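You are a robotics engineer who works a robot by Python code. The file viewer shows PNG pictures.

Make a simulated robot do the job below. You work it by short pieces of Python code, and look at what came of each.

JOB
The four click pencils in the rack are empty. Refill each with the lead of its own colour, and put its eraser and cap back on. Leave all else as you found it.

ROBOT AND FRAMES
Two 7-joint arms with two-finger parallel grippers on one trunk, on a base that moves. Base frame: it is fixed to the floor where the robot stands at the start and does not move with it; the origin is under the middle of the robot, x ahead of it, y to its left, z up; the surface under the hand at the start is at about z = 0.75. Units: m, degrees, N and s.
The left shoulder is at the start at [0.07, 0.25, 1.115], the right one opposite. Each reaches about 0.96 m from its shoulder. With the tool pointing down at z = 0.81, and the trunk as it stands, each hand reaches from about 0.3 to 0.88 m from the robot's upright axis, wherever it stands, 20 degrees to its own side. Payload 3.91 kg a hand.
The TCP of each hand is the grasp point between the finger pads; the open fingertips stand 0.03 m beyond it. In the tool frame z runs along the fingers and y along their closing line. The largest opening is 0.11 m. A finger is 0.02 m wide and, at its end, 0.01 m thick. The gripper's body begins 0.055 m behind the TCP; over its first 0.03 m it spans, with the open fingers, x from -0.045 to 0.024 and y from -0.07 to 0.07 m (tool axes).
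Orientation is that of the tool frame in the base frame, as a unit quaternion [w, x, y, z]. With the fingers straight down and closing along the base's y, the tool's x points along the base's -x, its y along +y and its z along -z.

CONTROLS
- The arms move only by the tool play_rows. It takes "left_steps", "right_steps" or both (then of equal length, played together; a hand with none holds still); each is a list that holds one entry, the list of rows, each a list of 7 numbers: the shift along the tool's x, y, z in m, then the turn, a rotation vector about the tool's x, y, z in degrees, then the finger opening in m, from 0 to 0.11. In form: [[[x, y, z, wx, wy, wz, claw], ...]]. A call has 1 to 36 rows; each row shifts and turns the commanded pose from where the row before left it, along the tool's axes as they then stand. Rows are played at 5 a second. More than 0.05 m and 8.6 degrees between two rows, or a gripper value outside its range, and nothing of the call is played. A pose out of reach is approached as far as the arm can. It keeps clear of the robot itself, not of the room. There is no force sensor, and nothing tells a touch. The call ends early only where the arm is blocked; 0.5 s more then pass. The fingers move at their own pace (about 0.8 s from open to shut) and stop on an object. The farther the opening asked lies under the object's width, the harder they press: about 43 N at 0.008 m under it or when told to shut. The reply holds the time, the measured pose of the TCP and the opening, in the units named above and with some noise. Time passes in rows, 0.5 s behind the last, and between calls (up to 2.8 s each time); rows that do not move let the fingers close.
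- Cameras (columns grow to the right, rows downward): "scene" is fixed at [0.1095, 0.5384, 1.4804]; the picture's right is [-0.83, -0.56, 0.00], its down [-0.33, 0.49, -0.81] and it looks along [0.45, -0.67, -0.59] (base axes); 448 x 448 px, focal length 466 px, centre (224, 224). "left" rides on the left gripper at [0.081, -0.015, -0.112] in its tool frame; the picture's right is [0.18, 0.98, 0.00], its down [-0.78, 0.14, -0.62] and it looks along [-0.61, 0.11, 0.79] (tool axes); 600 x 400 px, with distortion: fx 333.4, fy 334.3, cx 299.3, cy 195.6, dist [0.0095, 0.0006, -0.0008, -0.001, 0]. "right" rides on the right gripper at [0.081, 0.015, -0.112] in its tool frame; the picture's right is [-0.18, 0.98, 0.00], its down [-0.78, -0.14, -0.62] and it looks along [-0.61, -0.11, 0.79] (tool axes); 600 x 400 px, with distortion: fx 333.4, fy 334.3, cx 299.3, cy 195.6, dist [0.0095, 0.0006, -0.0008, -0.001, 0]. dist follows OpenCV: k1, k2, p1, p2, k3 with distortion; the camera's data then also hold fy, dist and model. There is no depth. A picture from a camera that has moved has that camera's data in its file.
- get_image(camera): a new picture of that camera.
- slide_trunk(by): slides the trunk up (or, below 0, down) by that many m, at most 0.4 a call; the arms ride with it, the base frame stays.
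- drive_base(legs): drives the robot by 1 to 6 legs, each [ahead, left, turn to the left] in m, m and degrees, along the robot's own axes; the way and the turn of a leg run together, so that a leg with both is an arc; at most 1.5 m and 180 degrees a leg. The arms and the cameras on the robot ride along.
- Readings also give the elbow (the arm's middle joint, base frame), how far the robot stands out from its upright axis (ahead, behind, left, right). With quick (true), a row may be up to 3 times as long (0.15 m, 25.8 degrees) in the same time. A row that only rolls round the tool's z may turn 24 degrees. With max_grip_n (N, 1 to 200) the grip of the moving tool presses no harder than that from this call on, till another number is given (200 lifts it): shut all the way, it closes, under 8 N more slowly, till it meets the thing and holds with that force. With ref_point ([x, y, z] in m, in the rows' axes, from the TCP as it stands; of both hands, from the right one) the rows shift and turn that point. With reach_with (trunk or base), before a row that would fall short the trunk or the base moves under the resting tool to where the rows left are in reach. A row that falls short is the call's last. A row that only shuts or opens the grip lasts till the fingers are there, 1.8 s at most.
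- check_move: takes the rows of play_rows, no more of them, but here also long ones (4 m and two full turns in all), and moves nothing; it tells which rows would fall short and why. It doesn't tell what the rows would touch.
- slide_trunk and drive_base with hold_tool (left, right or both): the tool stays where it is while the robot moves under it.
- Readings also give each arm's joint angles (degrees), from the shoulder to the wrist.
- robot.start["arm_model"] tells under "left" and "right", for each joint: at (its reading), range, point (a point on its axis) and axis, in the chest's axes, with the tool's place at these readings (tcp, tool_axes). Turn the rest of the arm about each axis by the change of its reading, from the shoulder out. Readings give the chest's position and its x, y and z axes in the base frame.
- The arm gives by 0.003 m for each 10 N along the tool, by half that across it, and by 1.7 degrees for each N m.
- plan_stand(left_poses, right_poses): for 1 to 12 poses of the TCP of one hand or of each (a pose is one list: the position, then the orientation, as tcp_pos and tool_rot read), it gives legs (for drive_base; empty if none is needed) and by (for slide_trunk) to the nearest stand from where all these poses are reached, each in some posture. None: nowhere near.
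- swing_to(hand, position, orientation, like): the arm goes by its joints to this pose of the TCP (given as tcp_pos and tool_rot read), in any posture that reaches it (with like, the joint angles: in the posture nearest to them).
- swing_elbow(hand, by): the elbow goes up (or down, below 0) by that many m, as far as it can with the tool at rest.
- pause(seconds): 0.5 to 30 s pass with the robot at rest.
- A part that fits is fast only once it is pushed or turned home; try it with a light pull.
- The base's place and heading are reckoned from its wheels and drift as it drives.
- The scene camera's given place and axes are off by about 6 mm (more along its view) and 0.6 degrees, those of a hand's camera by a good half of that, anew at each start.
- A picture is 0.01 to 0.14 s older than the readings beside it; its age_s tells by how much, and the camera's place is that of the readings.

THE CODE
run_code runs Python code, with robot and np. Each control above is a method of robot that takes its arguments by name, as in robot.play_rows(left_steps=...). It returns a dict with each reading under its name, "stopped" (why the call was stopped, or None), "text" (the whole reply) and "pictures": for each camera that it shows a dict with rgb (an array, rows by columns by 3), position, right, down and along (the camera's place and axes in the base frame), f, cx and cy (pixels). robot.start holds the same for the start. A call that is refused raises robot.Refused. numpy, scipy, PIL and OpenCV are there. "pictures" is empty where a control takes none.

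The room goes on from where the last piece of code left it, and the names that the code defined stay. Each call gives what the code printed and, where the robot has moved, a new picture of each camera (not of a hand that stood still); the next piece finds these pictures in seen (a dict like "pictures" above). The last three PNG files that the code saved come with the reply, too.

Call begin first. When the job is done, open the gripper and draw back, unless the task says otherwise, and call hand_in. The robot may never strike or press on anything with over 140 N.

Request:
begin()

```text
The code runs in /workdir/runs/start0.
time_s: 0.0
left_tcp_pos: [0.5951, 0.2606, 1.0864]
left_tool_rot: [-0.002, 0.0, 1.0, 0.0]
left_gripper_width: 0.1098
left_joint angles: [89.3, 43.7, -64.1, 96.0, 92.2, -115.3, 52.6]
left_elbow: [0.3692, 0.5158, 1.1192]
right_tcp_pos: [0.4657, -0.1861, 1.0933]
right_tool_rot: [-0.001, 0.0, 1.0, -0.001]
right_gripper_width: 0.1099
right_joint angles: [89.8, 42.6, -61.1, 118.2, -75.8, 115.2, -101.4]
right_elbow: [0.38, -0.507, 1.1246]
trunk travel left (down, up): [-0.55, 0.39]
robot x, y, heading: [0.0008, -0.0017, 0.2]
stands out: [0.652, 0.29, 0.598, 0.589]
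chest position: [0.0055, 0.0006, 1.1156]
chest axes: [[1.0, 0.0, -0.004], [0.0, 1.0, -0.0001], [0.004, 0.0001, 1.0]]
at 0 s; pictures: scene, right, left
```

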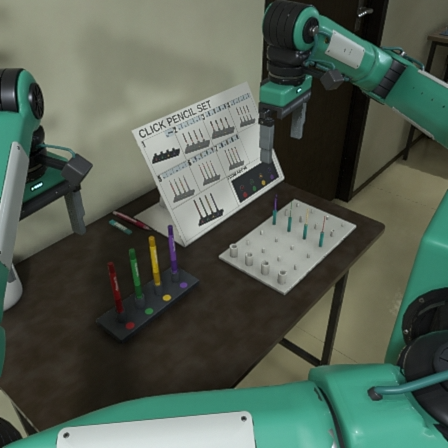

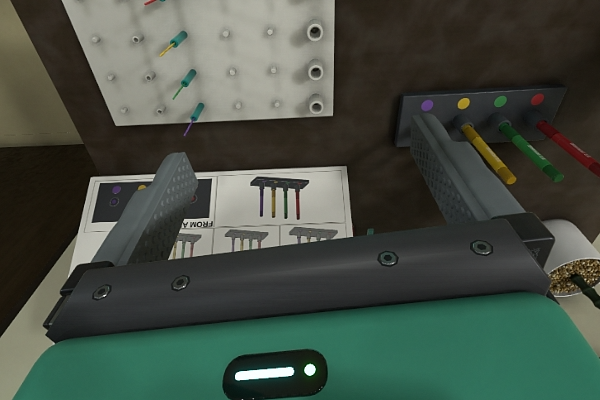

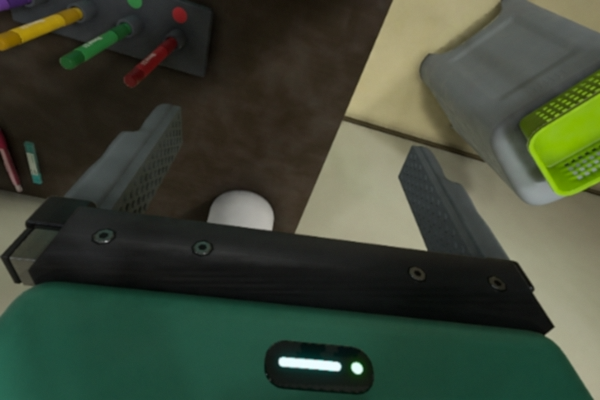

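```python
import cv2, os
from PIL import Image
print(robot.start.keys())
for k,v in robot.start['pictures'].items():
    print(k,{a:(b if a!='rgb' else b.shape) for a,b in v.items()})
print(robot.start['arm_model'])
def save(img,name,scale=1,box=None,rot=False):
    im=np.array(img)
    if box is not None: im=im[box[1]:box[3],box[0]:box[2]]
    if scale!=1: im=cv2.resize(im,None,fx=scale,fy=scale,interpolation=cv2.INTER_CUBIC)
    if rot: im=im[::-1,::-1]
    Image.fromarray(np.ascontiguousarray(im)).save(name)
P=robot.start['pictures']
save(P['scene']['rgb'],'a.png',5,(110,70,310,260))
save(P['scene']['rgb'],'b.png',4,(80,180,370,350))
save(P['right']['rgb'],'c.png',2,rot=True)
print(os.getcwd(),os.listdir('.'))
```

```text
dict_keys(['stopped', 'text', 'time_s', 'left_tcp_pos', 'left_tool_rot', 'left_gripper_width', 'left_joint angles', 'left_elbow', 'right_tcp_pos', 'right_tool_rot', 'right_gripper_width', 'right_joint angles', 'right_elbow', 'trunk travel left (down, up)', 'robot x, y, heading', 'stands out', 'chest position', 'chest axes', 'pictures', 'arm_model'])
scene {'position': array([0.1095, 0.5384, 1.4804]), 'right': array([-0.8291, -0.5591,  0.    ]), 'down': array([-0.3314,  0.4914, -0.8054]), 'along': array([ 0.4503, -0.6678, -0.5927]), 'f': 465.5, 'cx': 224.0, 'cy': 224.0, 'age_s': 0.09, 'rgb': (448, 448, 3)}
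right {'position': array([ 0.3823, -0.1699,  1.2047]), 'right': array([ 0.1791,  0.9838, -0.0016]), 'down': array([ 0.7759, -0.1403,  0.615 ]), 'along': array([ 0.6049, -0.1114, -0.7885]), 'f': 333.4, 'cx': 299.3, 'cy': 195.6, 'fy': 334.3, 'dist': array([ 0.0095,  0.0006, -0.0008, -0.001 ,  0.    ]), 'model': 'radial', 'age_s': 0.019, 'rgb': (400, 600, 3)}
left {'position': array([0.5147, 0.2465, 1.1996]), 'right': array([-1.778e-01,  9.840e-01,  5.000e-04]), 'down': array([0.776 , 0.1399, 0.615 ]), 'along': array([ 0.6051,  0.1097, -0.7886]), 'f': 333.4, 'cx': 299.3, 'cy': 195.6, 'fy': 334.3, 'dist': array([ 0.0095,  0.0006, -0.0008, -0.001 ,  0.    ]), 'model': 'radial', 'age_s': 0.052, 'rgb': (400, 600, 3)}
{'left': {'at': [89.35, 43.75, -64.1, 95.96, 92.15, -115.26, 52.57], 'range': [[-66.0, 170.0], [-23.0, 147.0], [-147.0, 147.0], [2.0, 144.0], [-164.0, 164.0], [-115.0, 115.0], [-172.0, 172.0]], 'point': [[0.0655, 0.1742, 0.0006], [0.0655, 0.2498, 0.0006], [0.1522, 0.3328, 0.0], [0.367, 0.5134, 0.0072], [0.4474, 0.4408, 0.0589], [0.585, 0.2601, 0.1672], [0.5854, 0.2601, 0.1122]], 'axis': [[0.0, -1.0, -0.0001], [0.0074, -0.0001, 1.0], [-0.7224, -0.6915, 0.0053], [0.2954, -0.3154, -0.9018], [-0.5469, 0.7182, -0.4303], [-0.794, -0.608, -0.0057], [-0.0069, -0.0004, 1.0]], 'slides': [False, False, False, False, False, False, False], 'tcp': [0.5863, 0.2602, -0.0228], 'tool_axes': [[-1.0, -0.0003, -0.0069], [-0.0003, 1.0, 0.0004], [0.0069, 0.0004, -1.0]]}, 'right': {'at': [89.75, 42.6, -61.06, 118.16, -75.84, 115.18, -101.35], 'range': [[-66.0, 170.0], [-23.0, 147.0], [-147.0, 147.0], [2.0, 144.0], [-164.0, 164.0], [-115.0, 115.0], [-172.0, 172.0]], 'point': [[0.0655, -0.1746, 0.0006], [0.0655, -0.2502, 0.0006], [0.1539, -0.3314, 0.0005], [0.3718, -0.5081, 0.0101], [0.4111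, -0.4089, 0.0652], [0.4551, -0.1856, 0.1725], [0.4555, -0.1856, 0.1175]], 'axis': [[0.0, -1.0, -0.0001], [-0.0004, 0.0001, -1.0], [0.7361, -0.6769, -0.0004], [-0.3272, -0.3563, 0.8752], [0.175, 0.8873, 0.4267], [-0.9804, 0.1967, -0.0069], [0.0071, 0.0, -1.0]], 'slides': [False, False, False, False, False, False, False], 'tcp': [0.4565, -0.1856, -0.0175], 'tool_axes': [[-1.0, -0.0001, -0.0071], [-0.0001, 1.0, 0.0], [0.0071, 0.0, -1.0]]}}
/workdir/runs/start0 ['now.json', '.link', '.new', 'a.png', '.mark', 'c.png', '.shown', 'printed.txt', 'pics', 'b.png']
at 0 s; pictures: a.png, b.png, c.png
```

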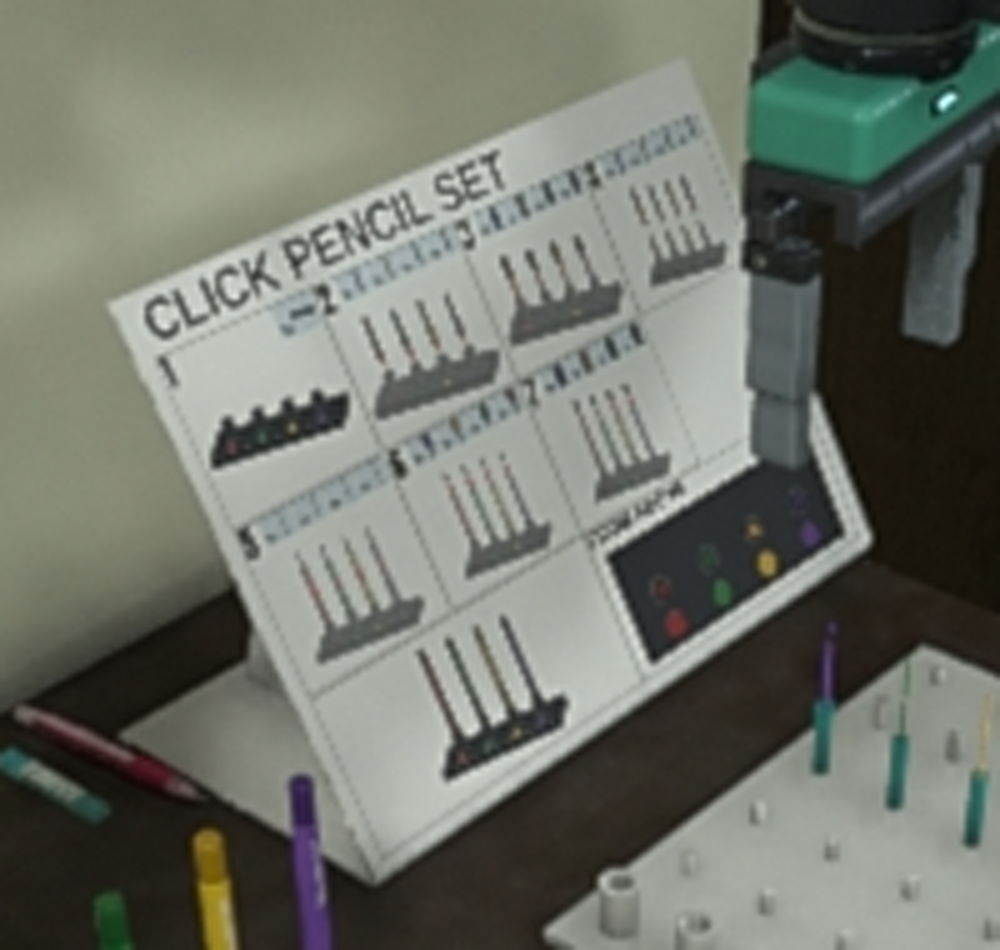

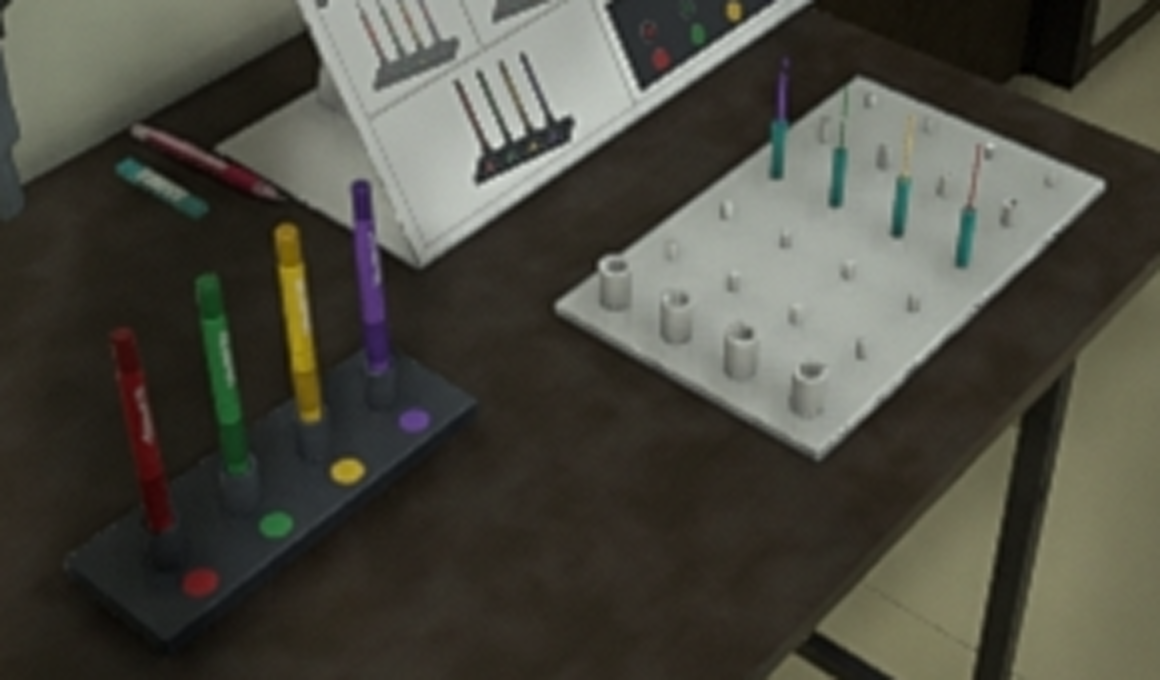

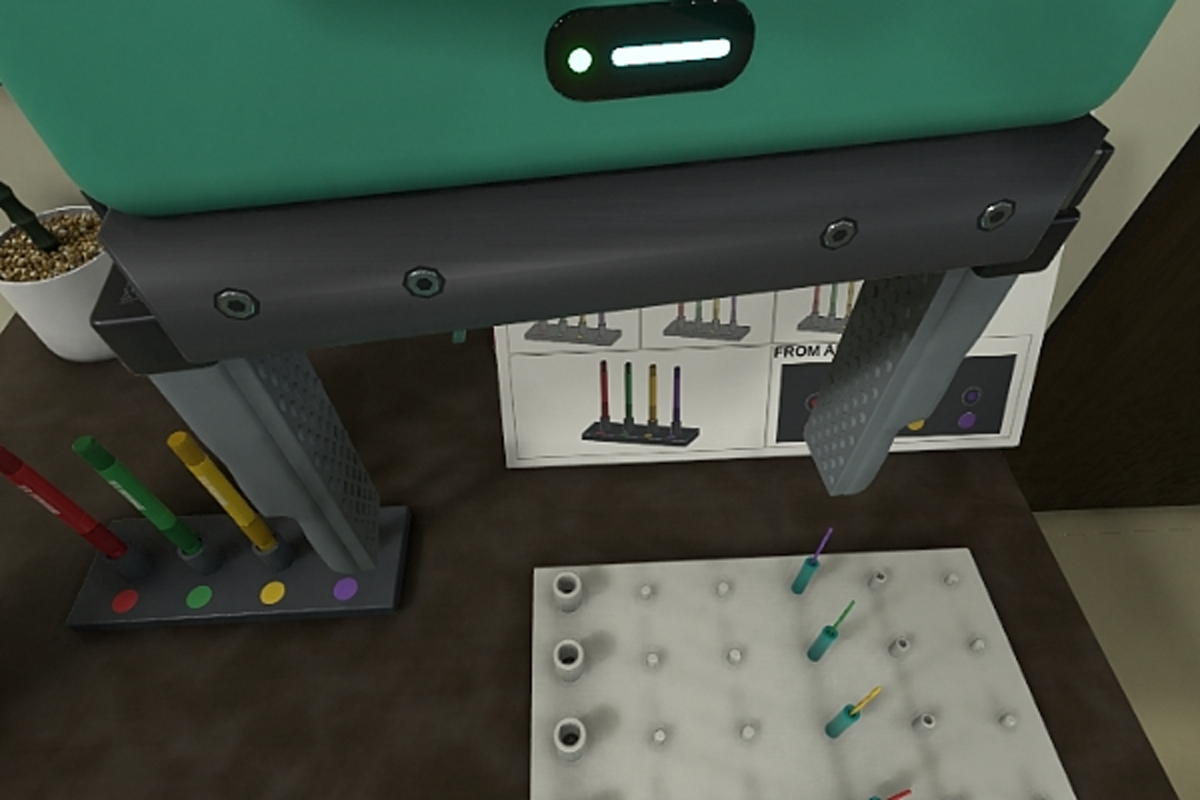

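```python
from scipy.spatial.transform import Rotation as Rot
import time, json
np.set_printoptions(precision=4,suppress=True)
def q2R(q): return Rot.from_quat([q[1],q[2],q[3],q[0]]).as_matrix()
def R2q(R):
    q=Rot.from_matrix(R).as_quat(); return [float(q[3]),float(q[0]),float(q[1]),float(q[2])]
def camR(c): 
    M=np.array([c['right'],c['down'],c['along']]).T
    u,s,vt=np.linalg.svd(M); return u@vt
def camK(c): return np.array([[c['f'],0,c['cx']],[0,c.get('fy',c['f']),c['cy']],[0,0,1.]])
def ray(c,uv):
    d=np.array(c.get('dist',np.zeros(5)),float)
    p=cv2.undistortPoints(np.array([[uv]],float),camK(c),d)[0,0]
    v=camR(c)@np.array([p[0],p[1],1.]); return np.array(c['position']),v/np.linalg.norm(v)
def onz(c,uv,z):
    o,v=ray(c,uv); return o+v*(z-o[2])/v[2]
def proj(c,X):
    X=np.atleast_2d(X).astype(float)
    Y=(X-np.array(c['position']))@camR(c)
    d=np.array(c.get('dist',np.zeros(5)),float)
    return cv2.projectPoints(Y,np.zeros(3),np.zeros(3),camK(c),d)[0][:,0].squeeze()
def tri(obs):
    A=np.zeros((3,3));b=np.zeros(3)
    for c,uv in obs:
        o,v=ray(c,uv);M=np.eye(3)-np.outer(v,v);A+=M;b+=M@o
    X=np.linalg.solve(A,b)
    return X,[np.round(proj(c,X)-np.array(uv),1) for c,uv in obs]
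S=P['scene'];Rr=P['right'];L=P['left']
def b2s(u,v): return (80+u/4,180+v/4)
def c2r(u,v): return (599.5-u/2,399.5-v/2)
print('red dot',tri([(S,b2s(200,582)),(Rr,c2r(125,601)),(L,(180,15))]))
print('purple dot',tri([(S,b2s(414,421)),(Rr,c2r(345,588))]))
print('green top',tri([(S,b2s(208,281)),(Rr,c2r(84,443)),(L,(67,63))]))
print('red top',tri([(S,b2s(123,334)),(L,(130,80))]))
print('yellow top',tri([(S,b2s(287,231)),(Rr,c2r(178,439))]))
print('tray corner',tri([(S,b2s(557,305)),(Rr,c2r(534,569))]))
print('tray corner',tri([(S,b2s(858,76)),(Rr,c2r(968,549))]))
print('purple lead top',tri([(S,b2s(786,58)),(Rr,c2r(830,528))]))
print('purple holder top',tri([(S,b2s(780,123)),(Rr,c2r(812,562))]))
print('card corner',tri([(S,b2s(420,265)),(Rr,c2r(507,467))]))
print('card corner',onz(Rr,c2r(1020,445),0.75))
for uv in [(820,455),(1105,185)]: print(onz(S,b2s(*uv),0.755))
print(seen.keys() if 'seen' in globals() else None)
```

```text
red dot (array([0.6165, 0.1206, 0.7607]), [array([0.9, 1.4]), array([ 1.6, -0.2]), array([-1.9,  2.5])])
purple dot (array([ 0.5985, -0.0297,  0.7641]), [array([0.6, 0.4]), array([0.3, 1.1])])
green top (array([0.6368, 0.0677, 0.9092]), [array([1., 2.]), array([1.5, 1. ]), array([-2.7,  2.9])])
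red top (array([0.6313, 0.1283, 0.9275]), [array([ 0.1, -0. ]), array([0.3, 0.2])])
yellow top (array([0.631 , 0.017 , 0.9112]), [array([1. , 1.1]), array([0.6, 2.7])])
tray corner (array([ 0.5919, -0.1598,  0.759 ]), [array([0.7, 0.5]), array([0.5, 1.4])])
tray corner (array([ 0.5455, -0.4594,  0.7767]), [array([0.9, 0.3]), array([1.4, 1.7])])
purple lead top (array([ 0.5388, -0.3317,  0.8617]), [array([0.7, 0.3]), array([0.9, 1.6])])
purple holder top (array([ 0.5412, -0.3353,  0.8103]), [array([0.7, 0.3]), array([0.8, 1.4])])
card corner (array([ 0.6864, -0.1487,  0.7532]), [array([0.9, 0.8]), array([0.5, 1.8])])
card corner [ 0.6315 -0.568   0.75  ]
[ 0.4064 -0.1403  0.755 ]
[ 0.3687 -0.4638  0.755 ]
dict_keys(['scene', 'right', 'left'])
at 0 s; pictures: none, as the robot has not moved
```

```python
last=dict(robot.start)
def upd(r):
    global last
    last.update({k:v for k,v in r.items() if k!='pictures'})
    return r
def pose(h): return np.array(last[h+'_tcp_pos'],float), q2R(last[h+'_tool_rot'])
RD=np.array([[-1.,0,0],[0,1,0],[0,0,-1]])
def Rz(a): return Rot.from_euler('z',a,degrees=True).as_matrix()
def Ry(a): return Rot.from_euler('y',a,degrees=True).as_matrix()
def Rx(a): return Rot.from_euler('x',a,degrees=True).as_matrix()
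def ori(yaw=0,pitch=0,roll=0): # pitch: fingers swing forward
    return Rz(yaw)@Ry(-pitch)@RD@Rz(roll)
def mkrows(p0,R0,p1,R1,g,step=0.03,astep=7,n=None):
    rv=Rot.from_matrix(R0.T@R1).as_rotvec()
    if n is None: n=int(max(1,np.ceil(np.linalg.norm(p1-p0)/step),np.ceil(np.degrees(np.linalg.norm(rv))/astep)))
    rows=[];R=R0.copy()
    for i in range(n):
        d=R.T@((p1-p0)/n)
        rows.append([float(x) for x in list(d)+list(np.degrees(rv/n))+[g]])
        R=R@Rot.from_rotvec(rv/n).as_matrix()
    return rows
G={'left':0.11,'right':0.11}
def play(h,rows,**kw):
    r=None
    for i in range(0,len(rows),36):
        r=upd(robot.play_rows(**{h+'_steps':[rows[i:i+36]]},**kw))
        if r['stopped']: print('STOPPED',r['stopped']);break
    return r
def mv(h,p=None,R=None,g=None,step=0.03,astep=7,n=None,**kw):
    p0,R0=pose(h)
    p=p0 if p is None else np.array(p,float); R=R0 if R is None else R
    if g is not None: G[h]=g
    r=play(h,mkrows(p0,R0,p,R,G[h],step,astep,n),**kw)
    p1,R1=pose(h)
    print(h,'at',p1,'err mm',np.round((p1-p)*1000,1),'rot err',np.round(np.degrees(Rot.from_matrix(R1@R.T).as_rotvec()),2),'w',last[h+'_gripper_width'],'t',last['time_s'])
    return r
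r=mv('right',[0.50,-0.33,1.05],ori(0,38))
print(r['text'])
print(r['pictures'].keys())
```

```text
right at [ 0.498  -0.3282  1.0513] err mm [-2.   1.8  1.3] rot err [0.22 0.08 0.07] w 0.1099 t 2.5
time_s: 2.5
left_tcp_pos: [0.5952, 0.2598, 1.086]
left_tool_rot: [-0.002, 0.0, 1.0, 0.0]
left_gripper_width: 0.1098
left_joint angles: [89.0, 43.9, -64.3, 96.1, 92.0, -114.9, 52.5]
left_elbow: [0.3691, 0.5139, 1.123]
right_tcp_pos: [0.498, -0.3282, 1.0513]
right_tool_rot: [0.325, 0.0, 0.946, 0.002]
right_gripper_width: 0.1099
right_joint angles: [86.9, 76.1, -69.8, 135.7, -110.8, 82.7, -120.8]
right_elbow: [0.1811, -0.6327, 1.1206]
right joints allow a turn about the tool's z of: [290.0, -50.0]
trunk travel left (down, up): [-0.55, 0.39]
robot x, y, heading: [0.0008, -0.0017, 0.2]
stands out: [0.652, 0.29, 0.598, 0.709]
chest position: [0.0027, 0.0002, 1.1184]
chest axes: [[1.0, -0.0001, -0.0033], [0.0001, 1.0, 0.0005], [0.0033, -0.0005, 1.0]]
dict_keys([])
at 2 s; pictures: scene, right
```

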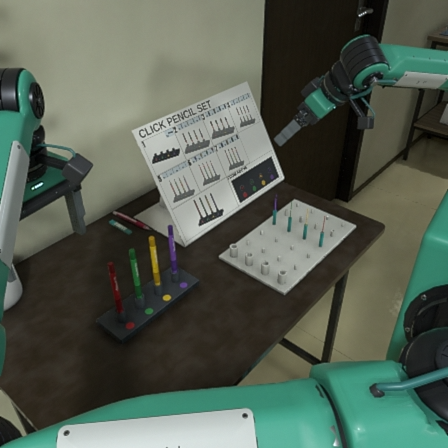

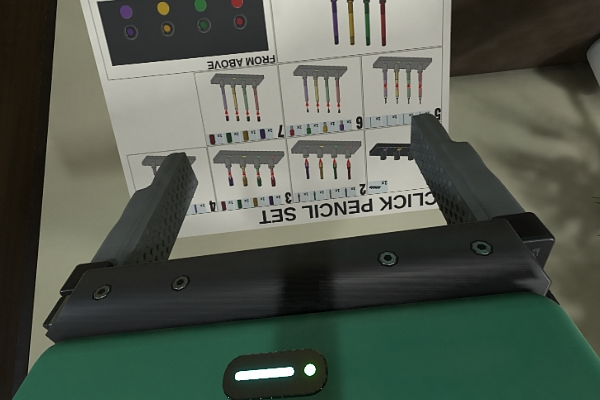

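```python
def img(cam):
    r=robot.get_image(camera=cam); upd(r); return r['pictures'][cam]
c1=img('right')
print('card tr', tri([(S,(110+685/5,70+60/5)),(c1,(147,243))]))
mv('right',[0.59,-0.34,1.03],ori(0,38))
c2=img('right')
save(c2['rgb'],'a.png',3,(50,0,550,250),rot=True)
```

```text
card tr (array([ 0.7821, -0.5728,  1.0195]), [array([-0.5,  1.6]), array([-1.6,  3.1])])
right at [ 0.5904 -0.3413  1.0295] err mm [ 0.4 -1.3 -0.5] rot err [-0.18  0.08  0.18] w 0.1099 t 4.0
at 4 s; pictures: scene, right, a.png
```

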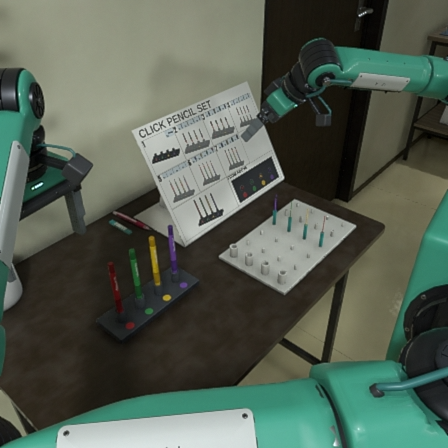

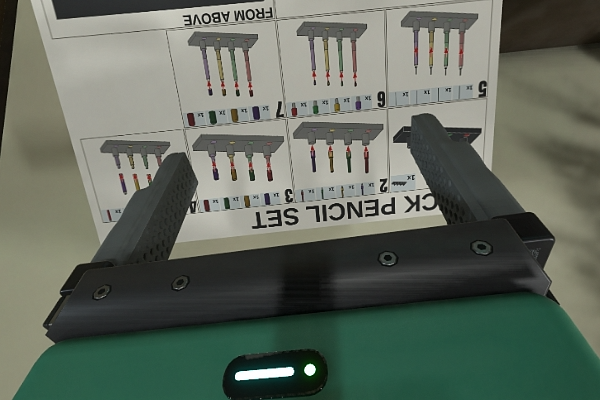

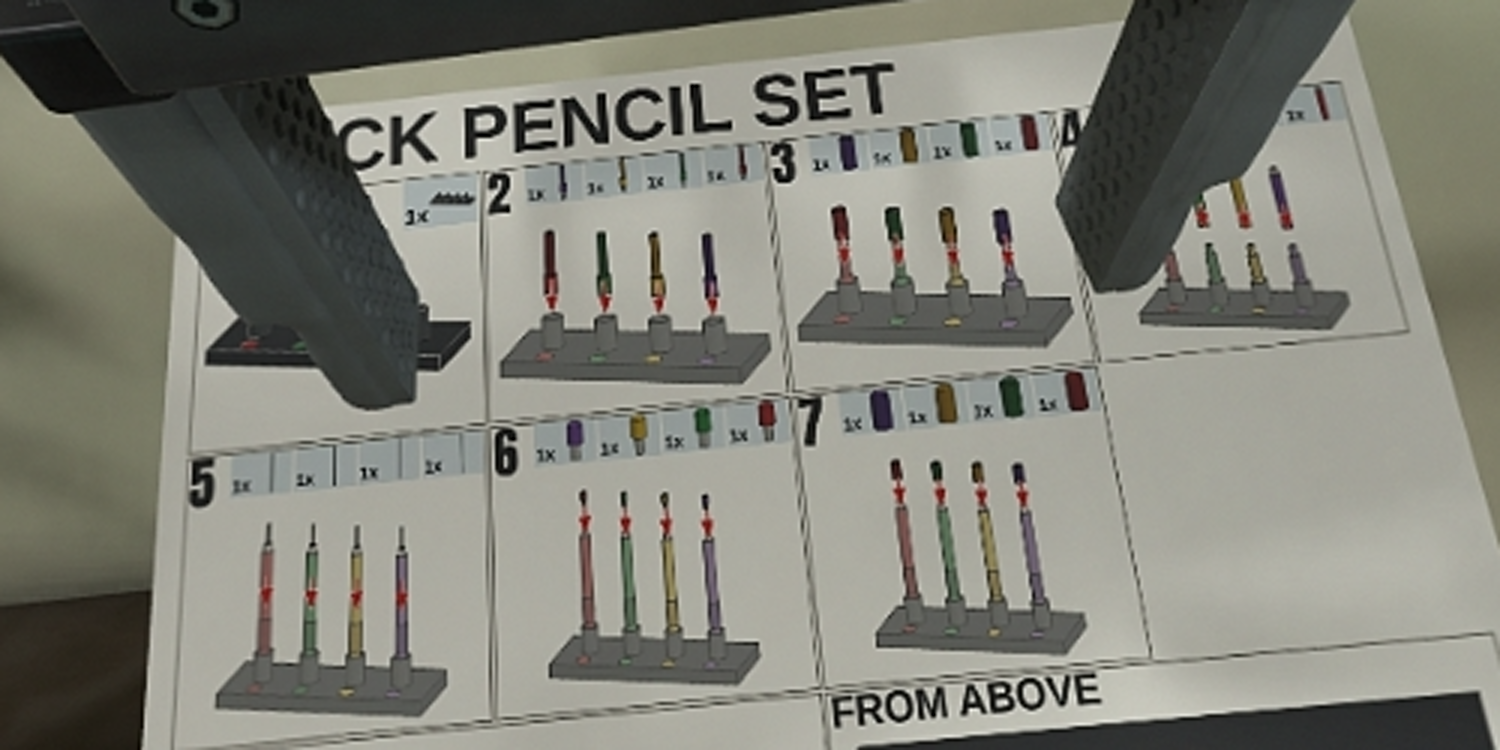

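```python
mv('right',[0.675,-0.33,1.01],ori(-8,32))
c3=img('right')
save(c3['rgb'],'a.png',3,(50,0,550,250),rot=True)
```

```text
right at [ 0.6754 -0.3327  1.0101] err mm [ 0.4 -2.7  0.1] rot err [-0.1  -0.25 -0.02] w 0.1099 t 5.5
at 6 s; pictures: scene, right, a.png
```

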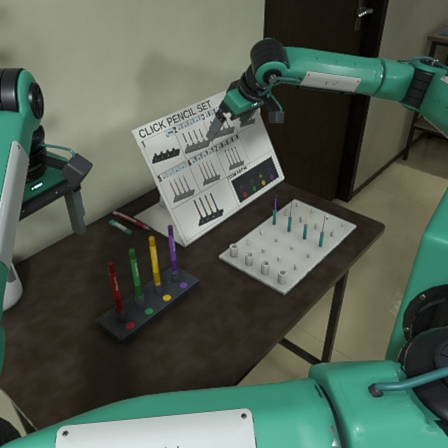

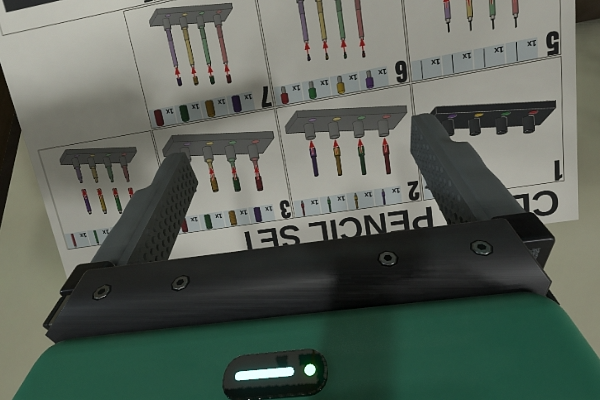

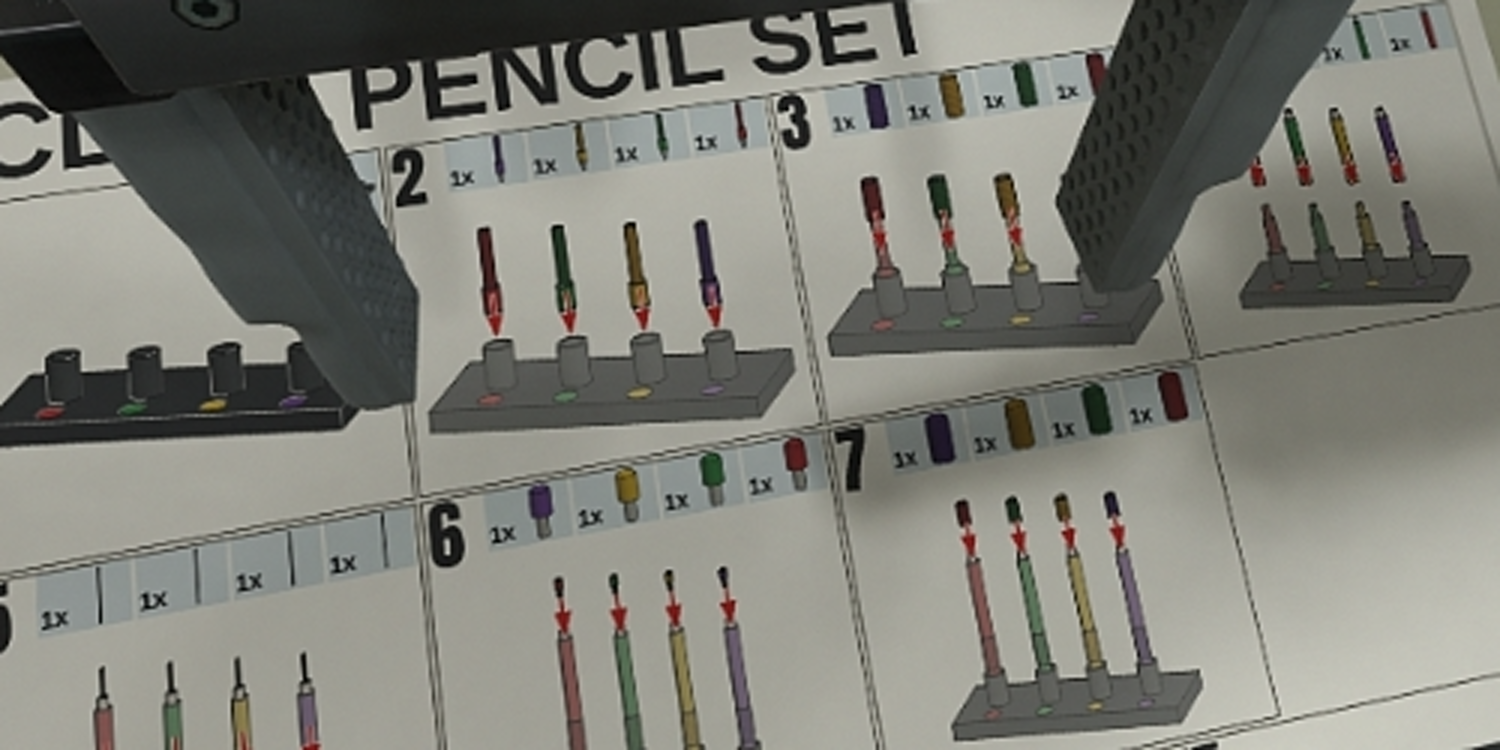

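```python
mv('right',[0.65,-0.28,0.935],ori(-8,32))
c4=img('right')
save(c4['rgb'],'a.png',3,(50,0,550,250),rot=True)
mv('right',[0.62,-0.31,0.93],ori(-8,15))
c5=img('right')
save(c5['rgb'],'b.png',3,(50,0,550,250),rot=True)
```

```text
right at [ 0.6512 -0.2772  0.9367] err mm [1.2 2.8 1.7] rot err [ 0.2  -0.01 -0.17] w 0.1099 t 6.8
right at [ 0.6191 -0.3111  0.9309] err mm [-0.9 -1.1  0.9] rot err [-0.09  0.03 -0.11] w 0.1099 t 7.8
at 8 s; pictures: scene, right, a.png, b.png
```

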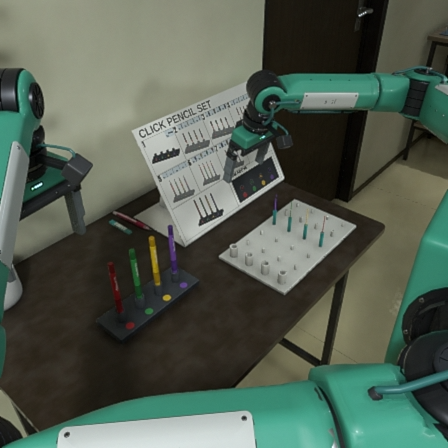

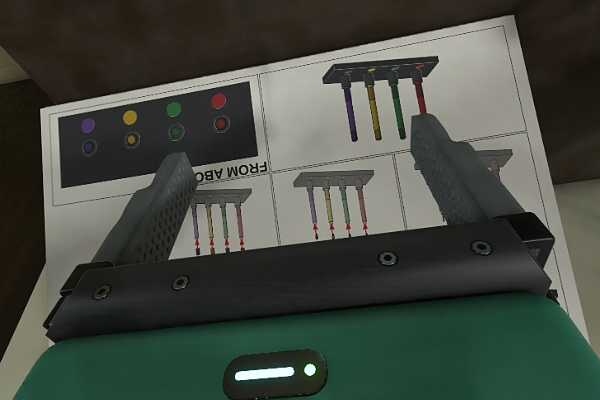

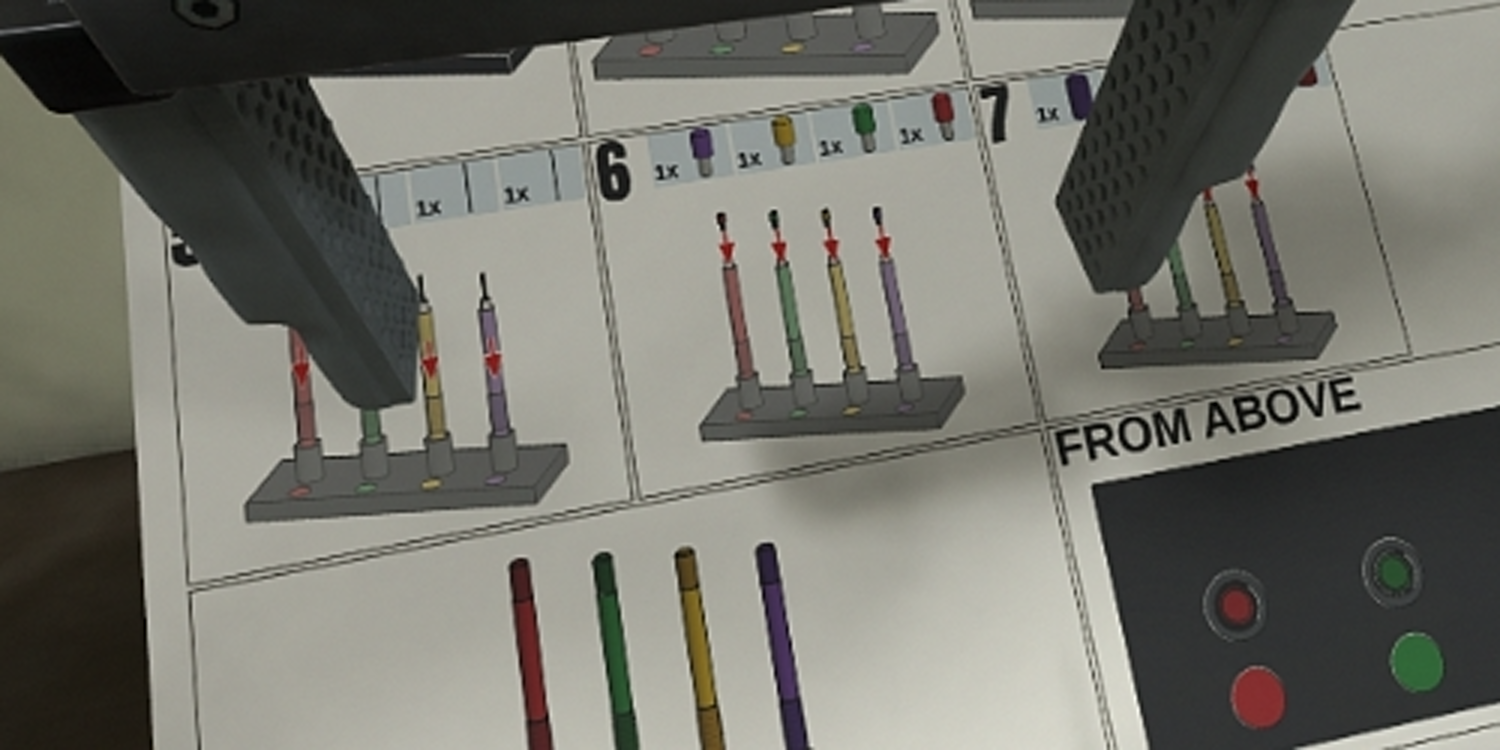

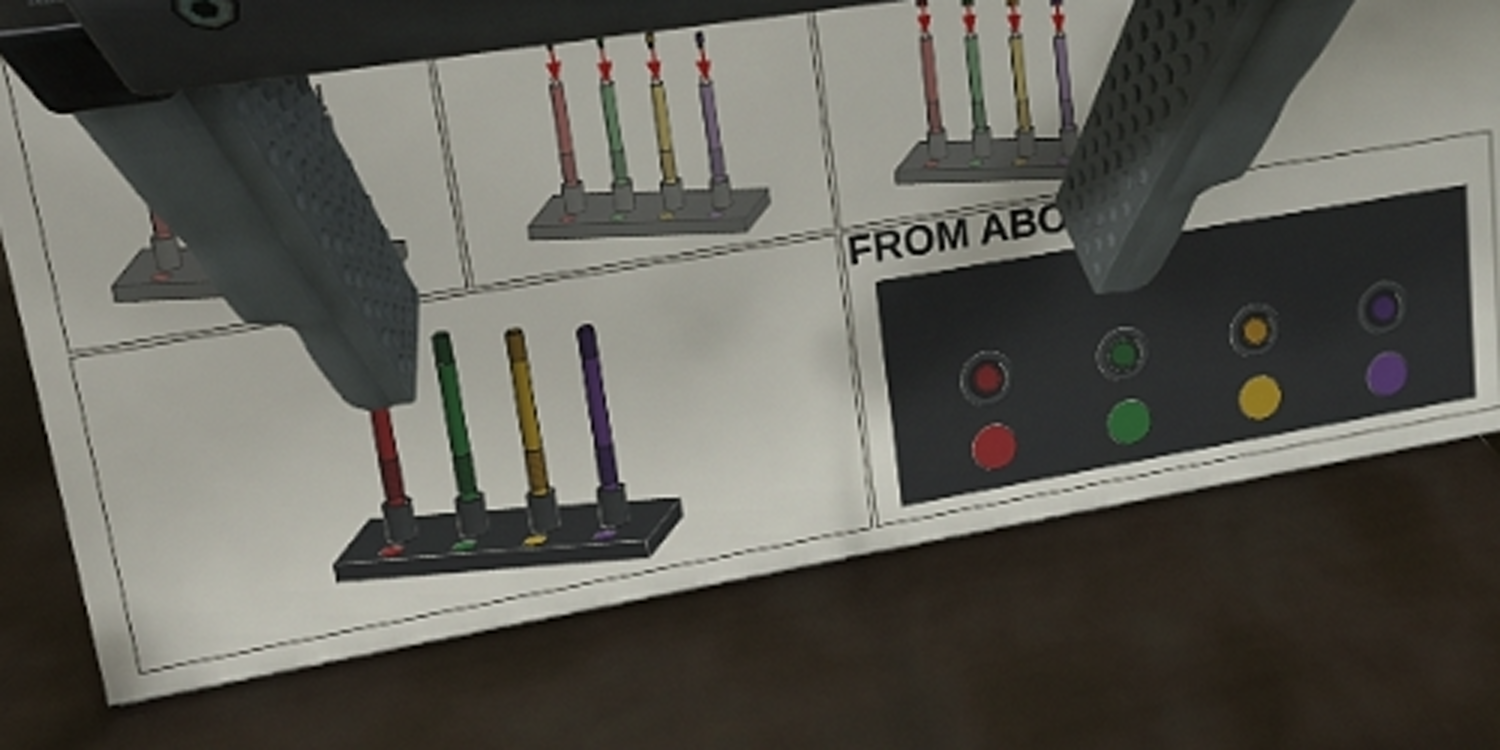

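```python
mv('right',[0.56,-0.31,0.98],ori(-8,0))
out=[]
for i in range(12):
    c=img('right'); out.append(list(last['right_tcp_pos'])+list(last['right_tool_rot'])+list(c['position'])+[last['time_s'],last['right_gripper_width']])
print(np.array(out))
print(repr(c['position'].tolist()),c['right'].tolist(),last['right_tool_rot'],last['right_joint angles'])
print(last['text'])
save(c['rgb'],'a.png',3,(50,0,550,250),rot=True)
```

```text
right at [ 0.5573 -0.3087  0.9806] err mm [-2.7  1.3  0.6] rot err [ 0.2  -0.36 -0.15] w 0.1099 t 8.8
[[ 0.5573 -0.3087  0.9806  0.003   0.071   0.997   0.002   0.4795 -0.2819
   1.0935  8.8     0.1099]
 [ 0.5573 -0.3087  0.9806  0.003   0.071   0.997   0.002   0.4795 -0.2819
   1.0935  8.8     0.1099]
 [ 0.5573 -0.3087  0.9806  0.003   0.071   0.997   0.002   0.4795 -0.2819
   1.0935  8.8     0.1099]
 [ 0.5573 -0.3087  0.9806  0.003   0.071   0.997   0.002   0.4795 -0.2819
   1.0935  8.8     0.1099]
 [ 0.5573 -0.3087  0.9806  0.003   0.071   0.997   0.002   0.4795 -0.2819
   1.0935  8.8     0.1099]
 [ 0.5573 -0.3087  0.9806  0.003   0.071   0.997   0.002   0.4795 -0.2819
   1.0935  8.8     0.1099]
 [ 0.5573 -0.3087  0.9806  0.003   0.071   0.997   0.002   0.4795 -0.2819
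   1.0935  8.8     0.1099]
 [ 0.5573 -0.3087  0.9806  0.003   0.071   0.997   0.002   0.4795 -0.2819
   1.0935  8.8     0.1099]
 [ 0.5573 -0.3087  0.9806  0.003   0.071   0.997   0.002   0.4795 -0.2819
   1.0935  8.8     0.1099]
 [ 0.5573 -0.3087  0.9806  0.003   0.071   0.997   0.002   0.4795 -0.2819
   1.0935  8.8     0.1099]
 [ 0.5573 -0.3087  0.9806  0.003   0.071   0.997   0.002   0.4795 -0.2819
   1.0935  8.8     0.1099]
 [ 0.5573 -0.3087  0.9806  0.003   0.071   0.997   0.002   0.4795 -0.2819
   1.0935  8.8     0.1099]]
[0.4795, -0.2819, 1.0935] [0.3139, 0.9495, 0.0052] [0.003, 0.071, 0.997, 0.002] [84.5, 56.7, -74.0, 107.1, -89.9, 101.3, -122.0]
taken
at 9 s; pictures: scene, right, a.png
```

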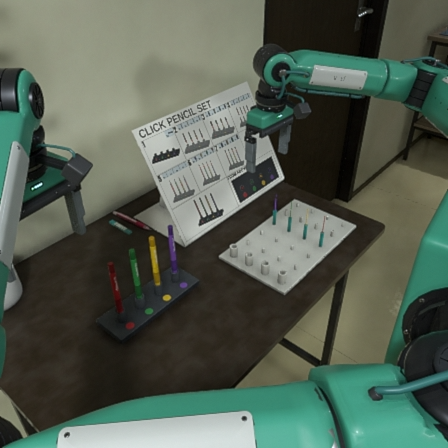

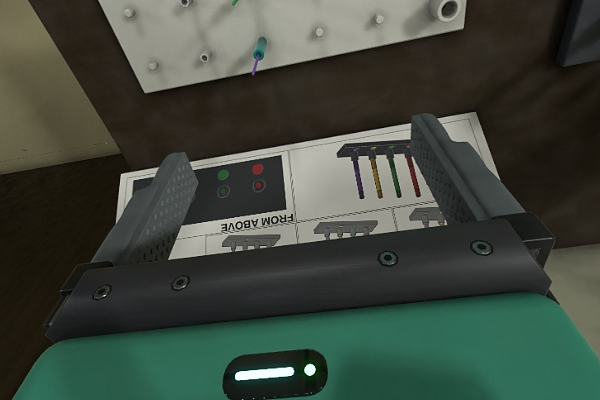

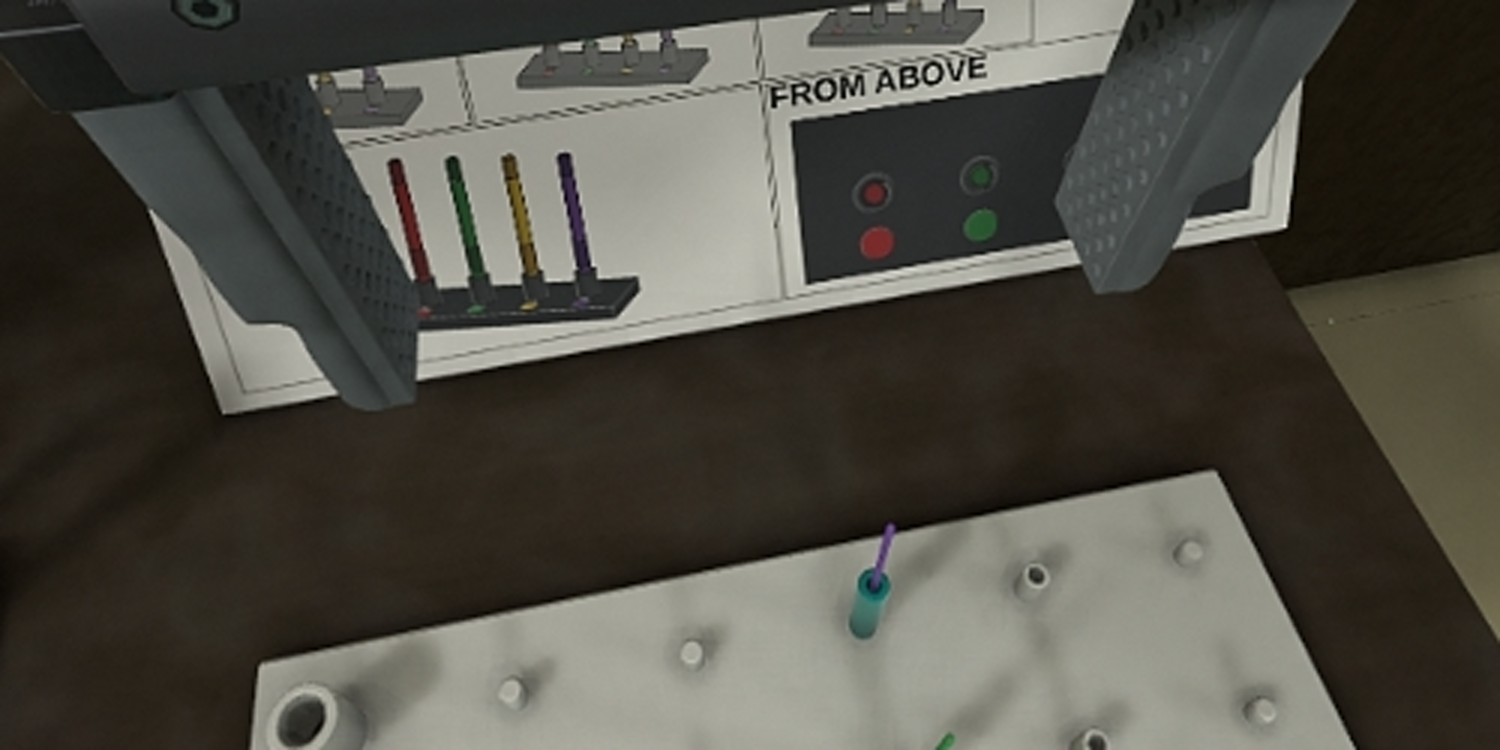

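```python
out=[];ims=[]
for i in range(10):
    upd(robot.pause(seconds=0.5))
    c=img('right'); ims.append(c); out.append(list(last['right_tcp_pos'])+list(last['right_tool_rot'])+list(c['position'])+list(last['chest position'])+list(last['right_joint angles'])+[last['time_s']])
np.set_printoptions(linewidth=250)
out=np.array(out);print(out);print(out.mean(0));print(out.std(0))
g0=cv2.cvtColor(ims[0]['rgb'],cv2.COLOR_RGB2GRAY).astype(np.float32)[:110,100:480]
for c in ims[1:]:
    g=cv2.cvtColor(c['rgb'],cv2.COLOR_RGB2GRAY).astype(np.float32)[:110,100:480]
    print(cv2.phaseCorrelate(g0,g), np.abs(g-g0).mean())
```

```text
[[   0.5596   -0.3087    0.9799    0.002     0.07      0.998     0.002     0.4798   -0.283     1.0922    0.0046   -0.0011    1.1148   84.5      56.6     -74.      106.9     -89.9     101.3    -122.        9.3   ]
 [   0.5597   -0.3086    0.9798    0.002     0.07      0.998     0.002     0.4798   -0.2829    1.0921    0.0046   -0.0011    1.1148   84.5      56.6     -74.      106.9     -89.9     101.3    -122.        9.8   ]
 [   0.5597   -0.3086    0.9798    0.002     0.07      0.998     0.002     0.4798   -0.2829    1.0921    0.0046   -0.0011    1.1148   84.5      56.6     -74.      106.9     -89.9     101.3    -122.       10.3   ]
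 [   0.5597   -0.3086    0.9798    0.002     0.07      0.998     0.002     0.4798   -0.2829    1.0921    0.0046   -0.0011    1.1148   84.5      56.6     -74.      106.9     -89.9     101.3    -122.       10.8   ]
 [   0.5597   -0.3087    0.9798    0.002     0.07      0.998     0.002     0.4798   -0.283     1.0921    0.0046   -0.0011    1.1148   84.5      56.6     -74.      106.9     -89.9     101.3    -122.       11.4   ]
 [   0.5597   -0.3086    0.9798    0.002     0.07      0.998     0.002     0.4798   -0.283     1.0921    0.0046   -0.0011    1.1148   84.5      56.6     -74.      106.9     -89.9     101.3    -122.       11.9   ]
 [   0.5597   -0.3086    0.9798    0.002     0.07      0.998     0.002     0.4798   -0.283     1.0921    0.0046   -0.0011    1.1148   84.5      56.6     -74.      106.9     -89.9     101.3    -122.       12.4   ]
 [   0.5597   -0.3086    0.9798    0.002     0.07      0.998     0.002     0.4798   -0.2829    1.0921    0.0046   -0.0011    1.1148   84.5      56.6     -74.      106.9     -89.9     101.3    -122.       12.9   ]
 [   0.5597   -0.3086    0.9798    0.003     0.07      0.998     0.002     0.4798   -0.283     1.0921    0.0046   -0.0011    1.1148   84.5      56.6     -74.      106.9     -89.9     101.3    -122.       13.4   ]
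 [   0.5597   -0.3086    0.9798    0.002     0.07      0.998     0.002     0.4798   -0.283     1.0921    0.0046   -0.0011    1.1148   84.5      56.6     -74.      106.9     -89.9     101.3    -122.       13.9   ]]
[   0.5597   -0.3086    0.9798    0.0021    0.07      0.998     0.002     0.4798   -0.283     1.0921    0.0046   -0.0011    1.1148   84.5      56.6     -74.      106.9     -89.9     101.3    -122.       11.61  ]
[0.     0.     0.     0.0003 0.     0.     0.     0.     0.     0.     0.     0.     0.     0.     0.     0.     0.     0.     0.     0.     1.4781]
((-0.06743050428289621, -0.0006431164473355011), 0.9916439682245255) 12.029522
((-0.11094606030840737, -0.007589814439818099), 0.9913530521922641) 3.2476077
((-0.08590318925499218, -0.07268910229809222), 0.9870515228973494) 11.533254
((-0.0763130884987504, -0.05913302553945243), 0.987876633554697) 6.519976
((-0.07529101395675752, -0.04455572337656122), 0.9832665003008313) 8.534737
((-0.07772307915851684, -0.056237406388135014), 0.9903249032795429) 13.166722
((-0.09560286136010632, -0.029282394804525325), 0.9862505903674497) 15.354354
((-0.08540920909251781, -0.050524879239574716), 0.9913552890221278) 6.0748806
((-0.06883270227726257, -0.029929807267649267), 0.9839301589462492) 3.2548804
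at 14 s; pictures: scene
```

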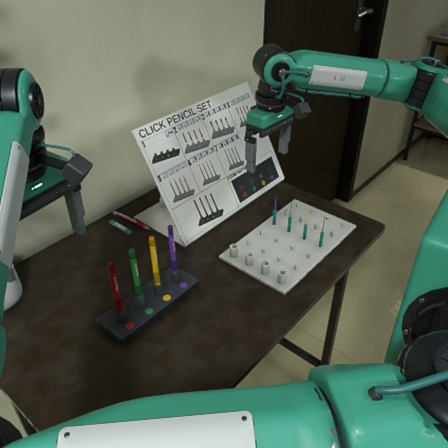

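```python
import pickle
LOG=[]
CMD={'right':(np.array([0.56,-0.31,0.98]),ori(-8,0)),'left':(np.array([0.595,0.26,1.086]),ori(0,0))}
def go(h,p=None,R=None,g=None,step=0.03,astep=7,n=None,hold=0,quiet=False,**kw):
    p0,R0=CMD[h]
    p=p0 if p is None else np.array(p,float); R=R0 if R is None else R
    if g is not None: G[h]=g
    rows=mkrows(p0,R0,p,R,G[h],step,astep,n)+[[0,0,0,0,0,0,G[h]]]*hold
    r=play(h,rows,**kw)
    CMD[h]=(p.copy(),R.copy())
    p1,R1=pose(h)
    if not quiet: print(h,'cmd',p,'err mm',np.round((p1-p)*1000,1),'rot err',np.round(np.degrees(Rot.from_matrix(R1@R.T).as_rotvec()),2),'w',last[h+'_gripper_width'],'t',last['time_s'])
    return r
def shot(h,wait=0.5,tag=''):
    if wait: upd(robot.pause(seconds=wait))
    c=dict(img(h))
    if h!='scene':
        c['tcp']=pose(h); c['cmd']=CMD[h]; c['q']=last[h+'_joint angles']; c['w']=last[h+'_gripper_width']
    c['cam']=h;c['tag']=tag;c['id']=len(LOG); LOG.append(c); return c
def rel(c):
    p,R=c['cmd']; p1,R1=c['tcp']
    print(c['id'],'cam in cmd',np.round(R.T@(c['position']-p)*1000,2),np.round(Rot.from_matrix(R.T@camR(c)).as_euler('xyz',degrees=True),2),' cam in tcp',np.round(R1.T@(c['position']-p1)*1000,2),np.round(Rot.from_matrix(R1.T@camR(c)).as_euler('xyz',degrees=True),2),'tcp-cmd',np.round((p1-p)*1000,1))
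rel(shot('right'))
for p,R in [([0.47,-0.31,0.98],ori(-8,0)),([0.42,-0.31,0.96],ori(-8,10)),([0.44,-0.40,0.95],ori(20,0)),([0.44,-0.24,0.95],ori(-35,0)),([0.48,-0.22,0.95],ori(-60,10))]:
    go('right',p,R); rel(shot('right'))
def sheet(cs,name,cols=2,box=(0,0,600,260),scale=1.3):
    ims=[cv2.resize(c['rgb'][box[1]:box[3],box[0]:box[2]][::-1,::-1],None,fx=scale,fy=scale,interpolation=cv2.INTER_CUBIC) for c in cs]
    while len(ims)%cols: ims.append(np.zeros_like(ims[0]))
    Image.fromarray(np.vstack([np.hstack(ims[i:i+cols]) for i in range(0,len(ims),cols)])).save(name)
sheet(LOG,'a.png')
```

```text
0 cam in cmd [  83.19   15.67 -112.1 ] [-38.21   0.22 100.4 ]  cam in tcp [  82.29   14.77 -112.54] [-38.04  -0.06 100.38] tcp-cmd [-0.3  1.4 -0.2]
right cmd [ 0.47 -0.31  0.98] err mm [ 1.9  2.  -1.4] rot err [ 0.08 -0.47 -0.15] w 0.1099 t 15.7
1 cam in cmd [  80.35   15.57 -110.1 ] [-38.17   0.35 100.4 ]  cam in tcp [  81.12   14.52 -112.1 ] [-37.9    0.04 100.38] tcp-cmd [ 1.6  1.3 -1.6]
right cmd [ 0.42 -0.31  0.96] err mm [1.  0.8 1.6] rot err [ 0.03  0.11 -0.17] w 0.1099 t 17.0
2 cam in cmd [  79.77   16.29 -113.27] [-37.88  -0.02 100.45]  cam in tcp [  81.57   15.26 -111.26] [-38.1    0.04 100.28] tcp-cmd [1.1 0.6 1.9]
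right cmd [ 0.44 -0.4   0.95] err mm [ 1.3  2.  -2.7] rot err [ 0.13 -0.09  0.15] w 0.1099 t 19.0
3 cam in cmd [  81.95   15.78 -109.6 ] [-38.15   0.08 100.21]  cam in tcp [  83.67   14.93 -112.47] [-38.03  -0.03 100.25] tcp-cmd [ 1.5  1.7 -2.7]
right cmd [ 0.44 -0.24  0.95] err mm [-2.2  0.8 -2.4] rot err [ 0.07  0.22 -0.02] w 0.1099 t 21.6
4 cam in cmd [  83.34   14.77 -109.9 ] [-37.86  -0.03 100.23]  cam in tcp [  81.49   13.81 -111.99] [-38.22   0.03 100.17] tcp-cmd [-1.6  2.2 -2.6]
right cmd [ 0.48 -0.22  0.95] err mm [-1.5  1.7 -3.7] rot err [ 0.12 -0.13  0.2 ] w 0.1099 t 23.5
5 cam in cmd [  84.41   13.44 -110.33] [-37.78   0.07  99.95]  cam in tcp [  81.52   14.55 -113.67] [-37.86  -0.13 100.21] tcp-cmd [-1.4  1.8 -3.9]
at 24 s; pictures: scene, right, a.png
```

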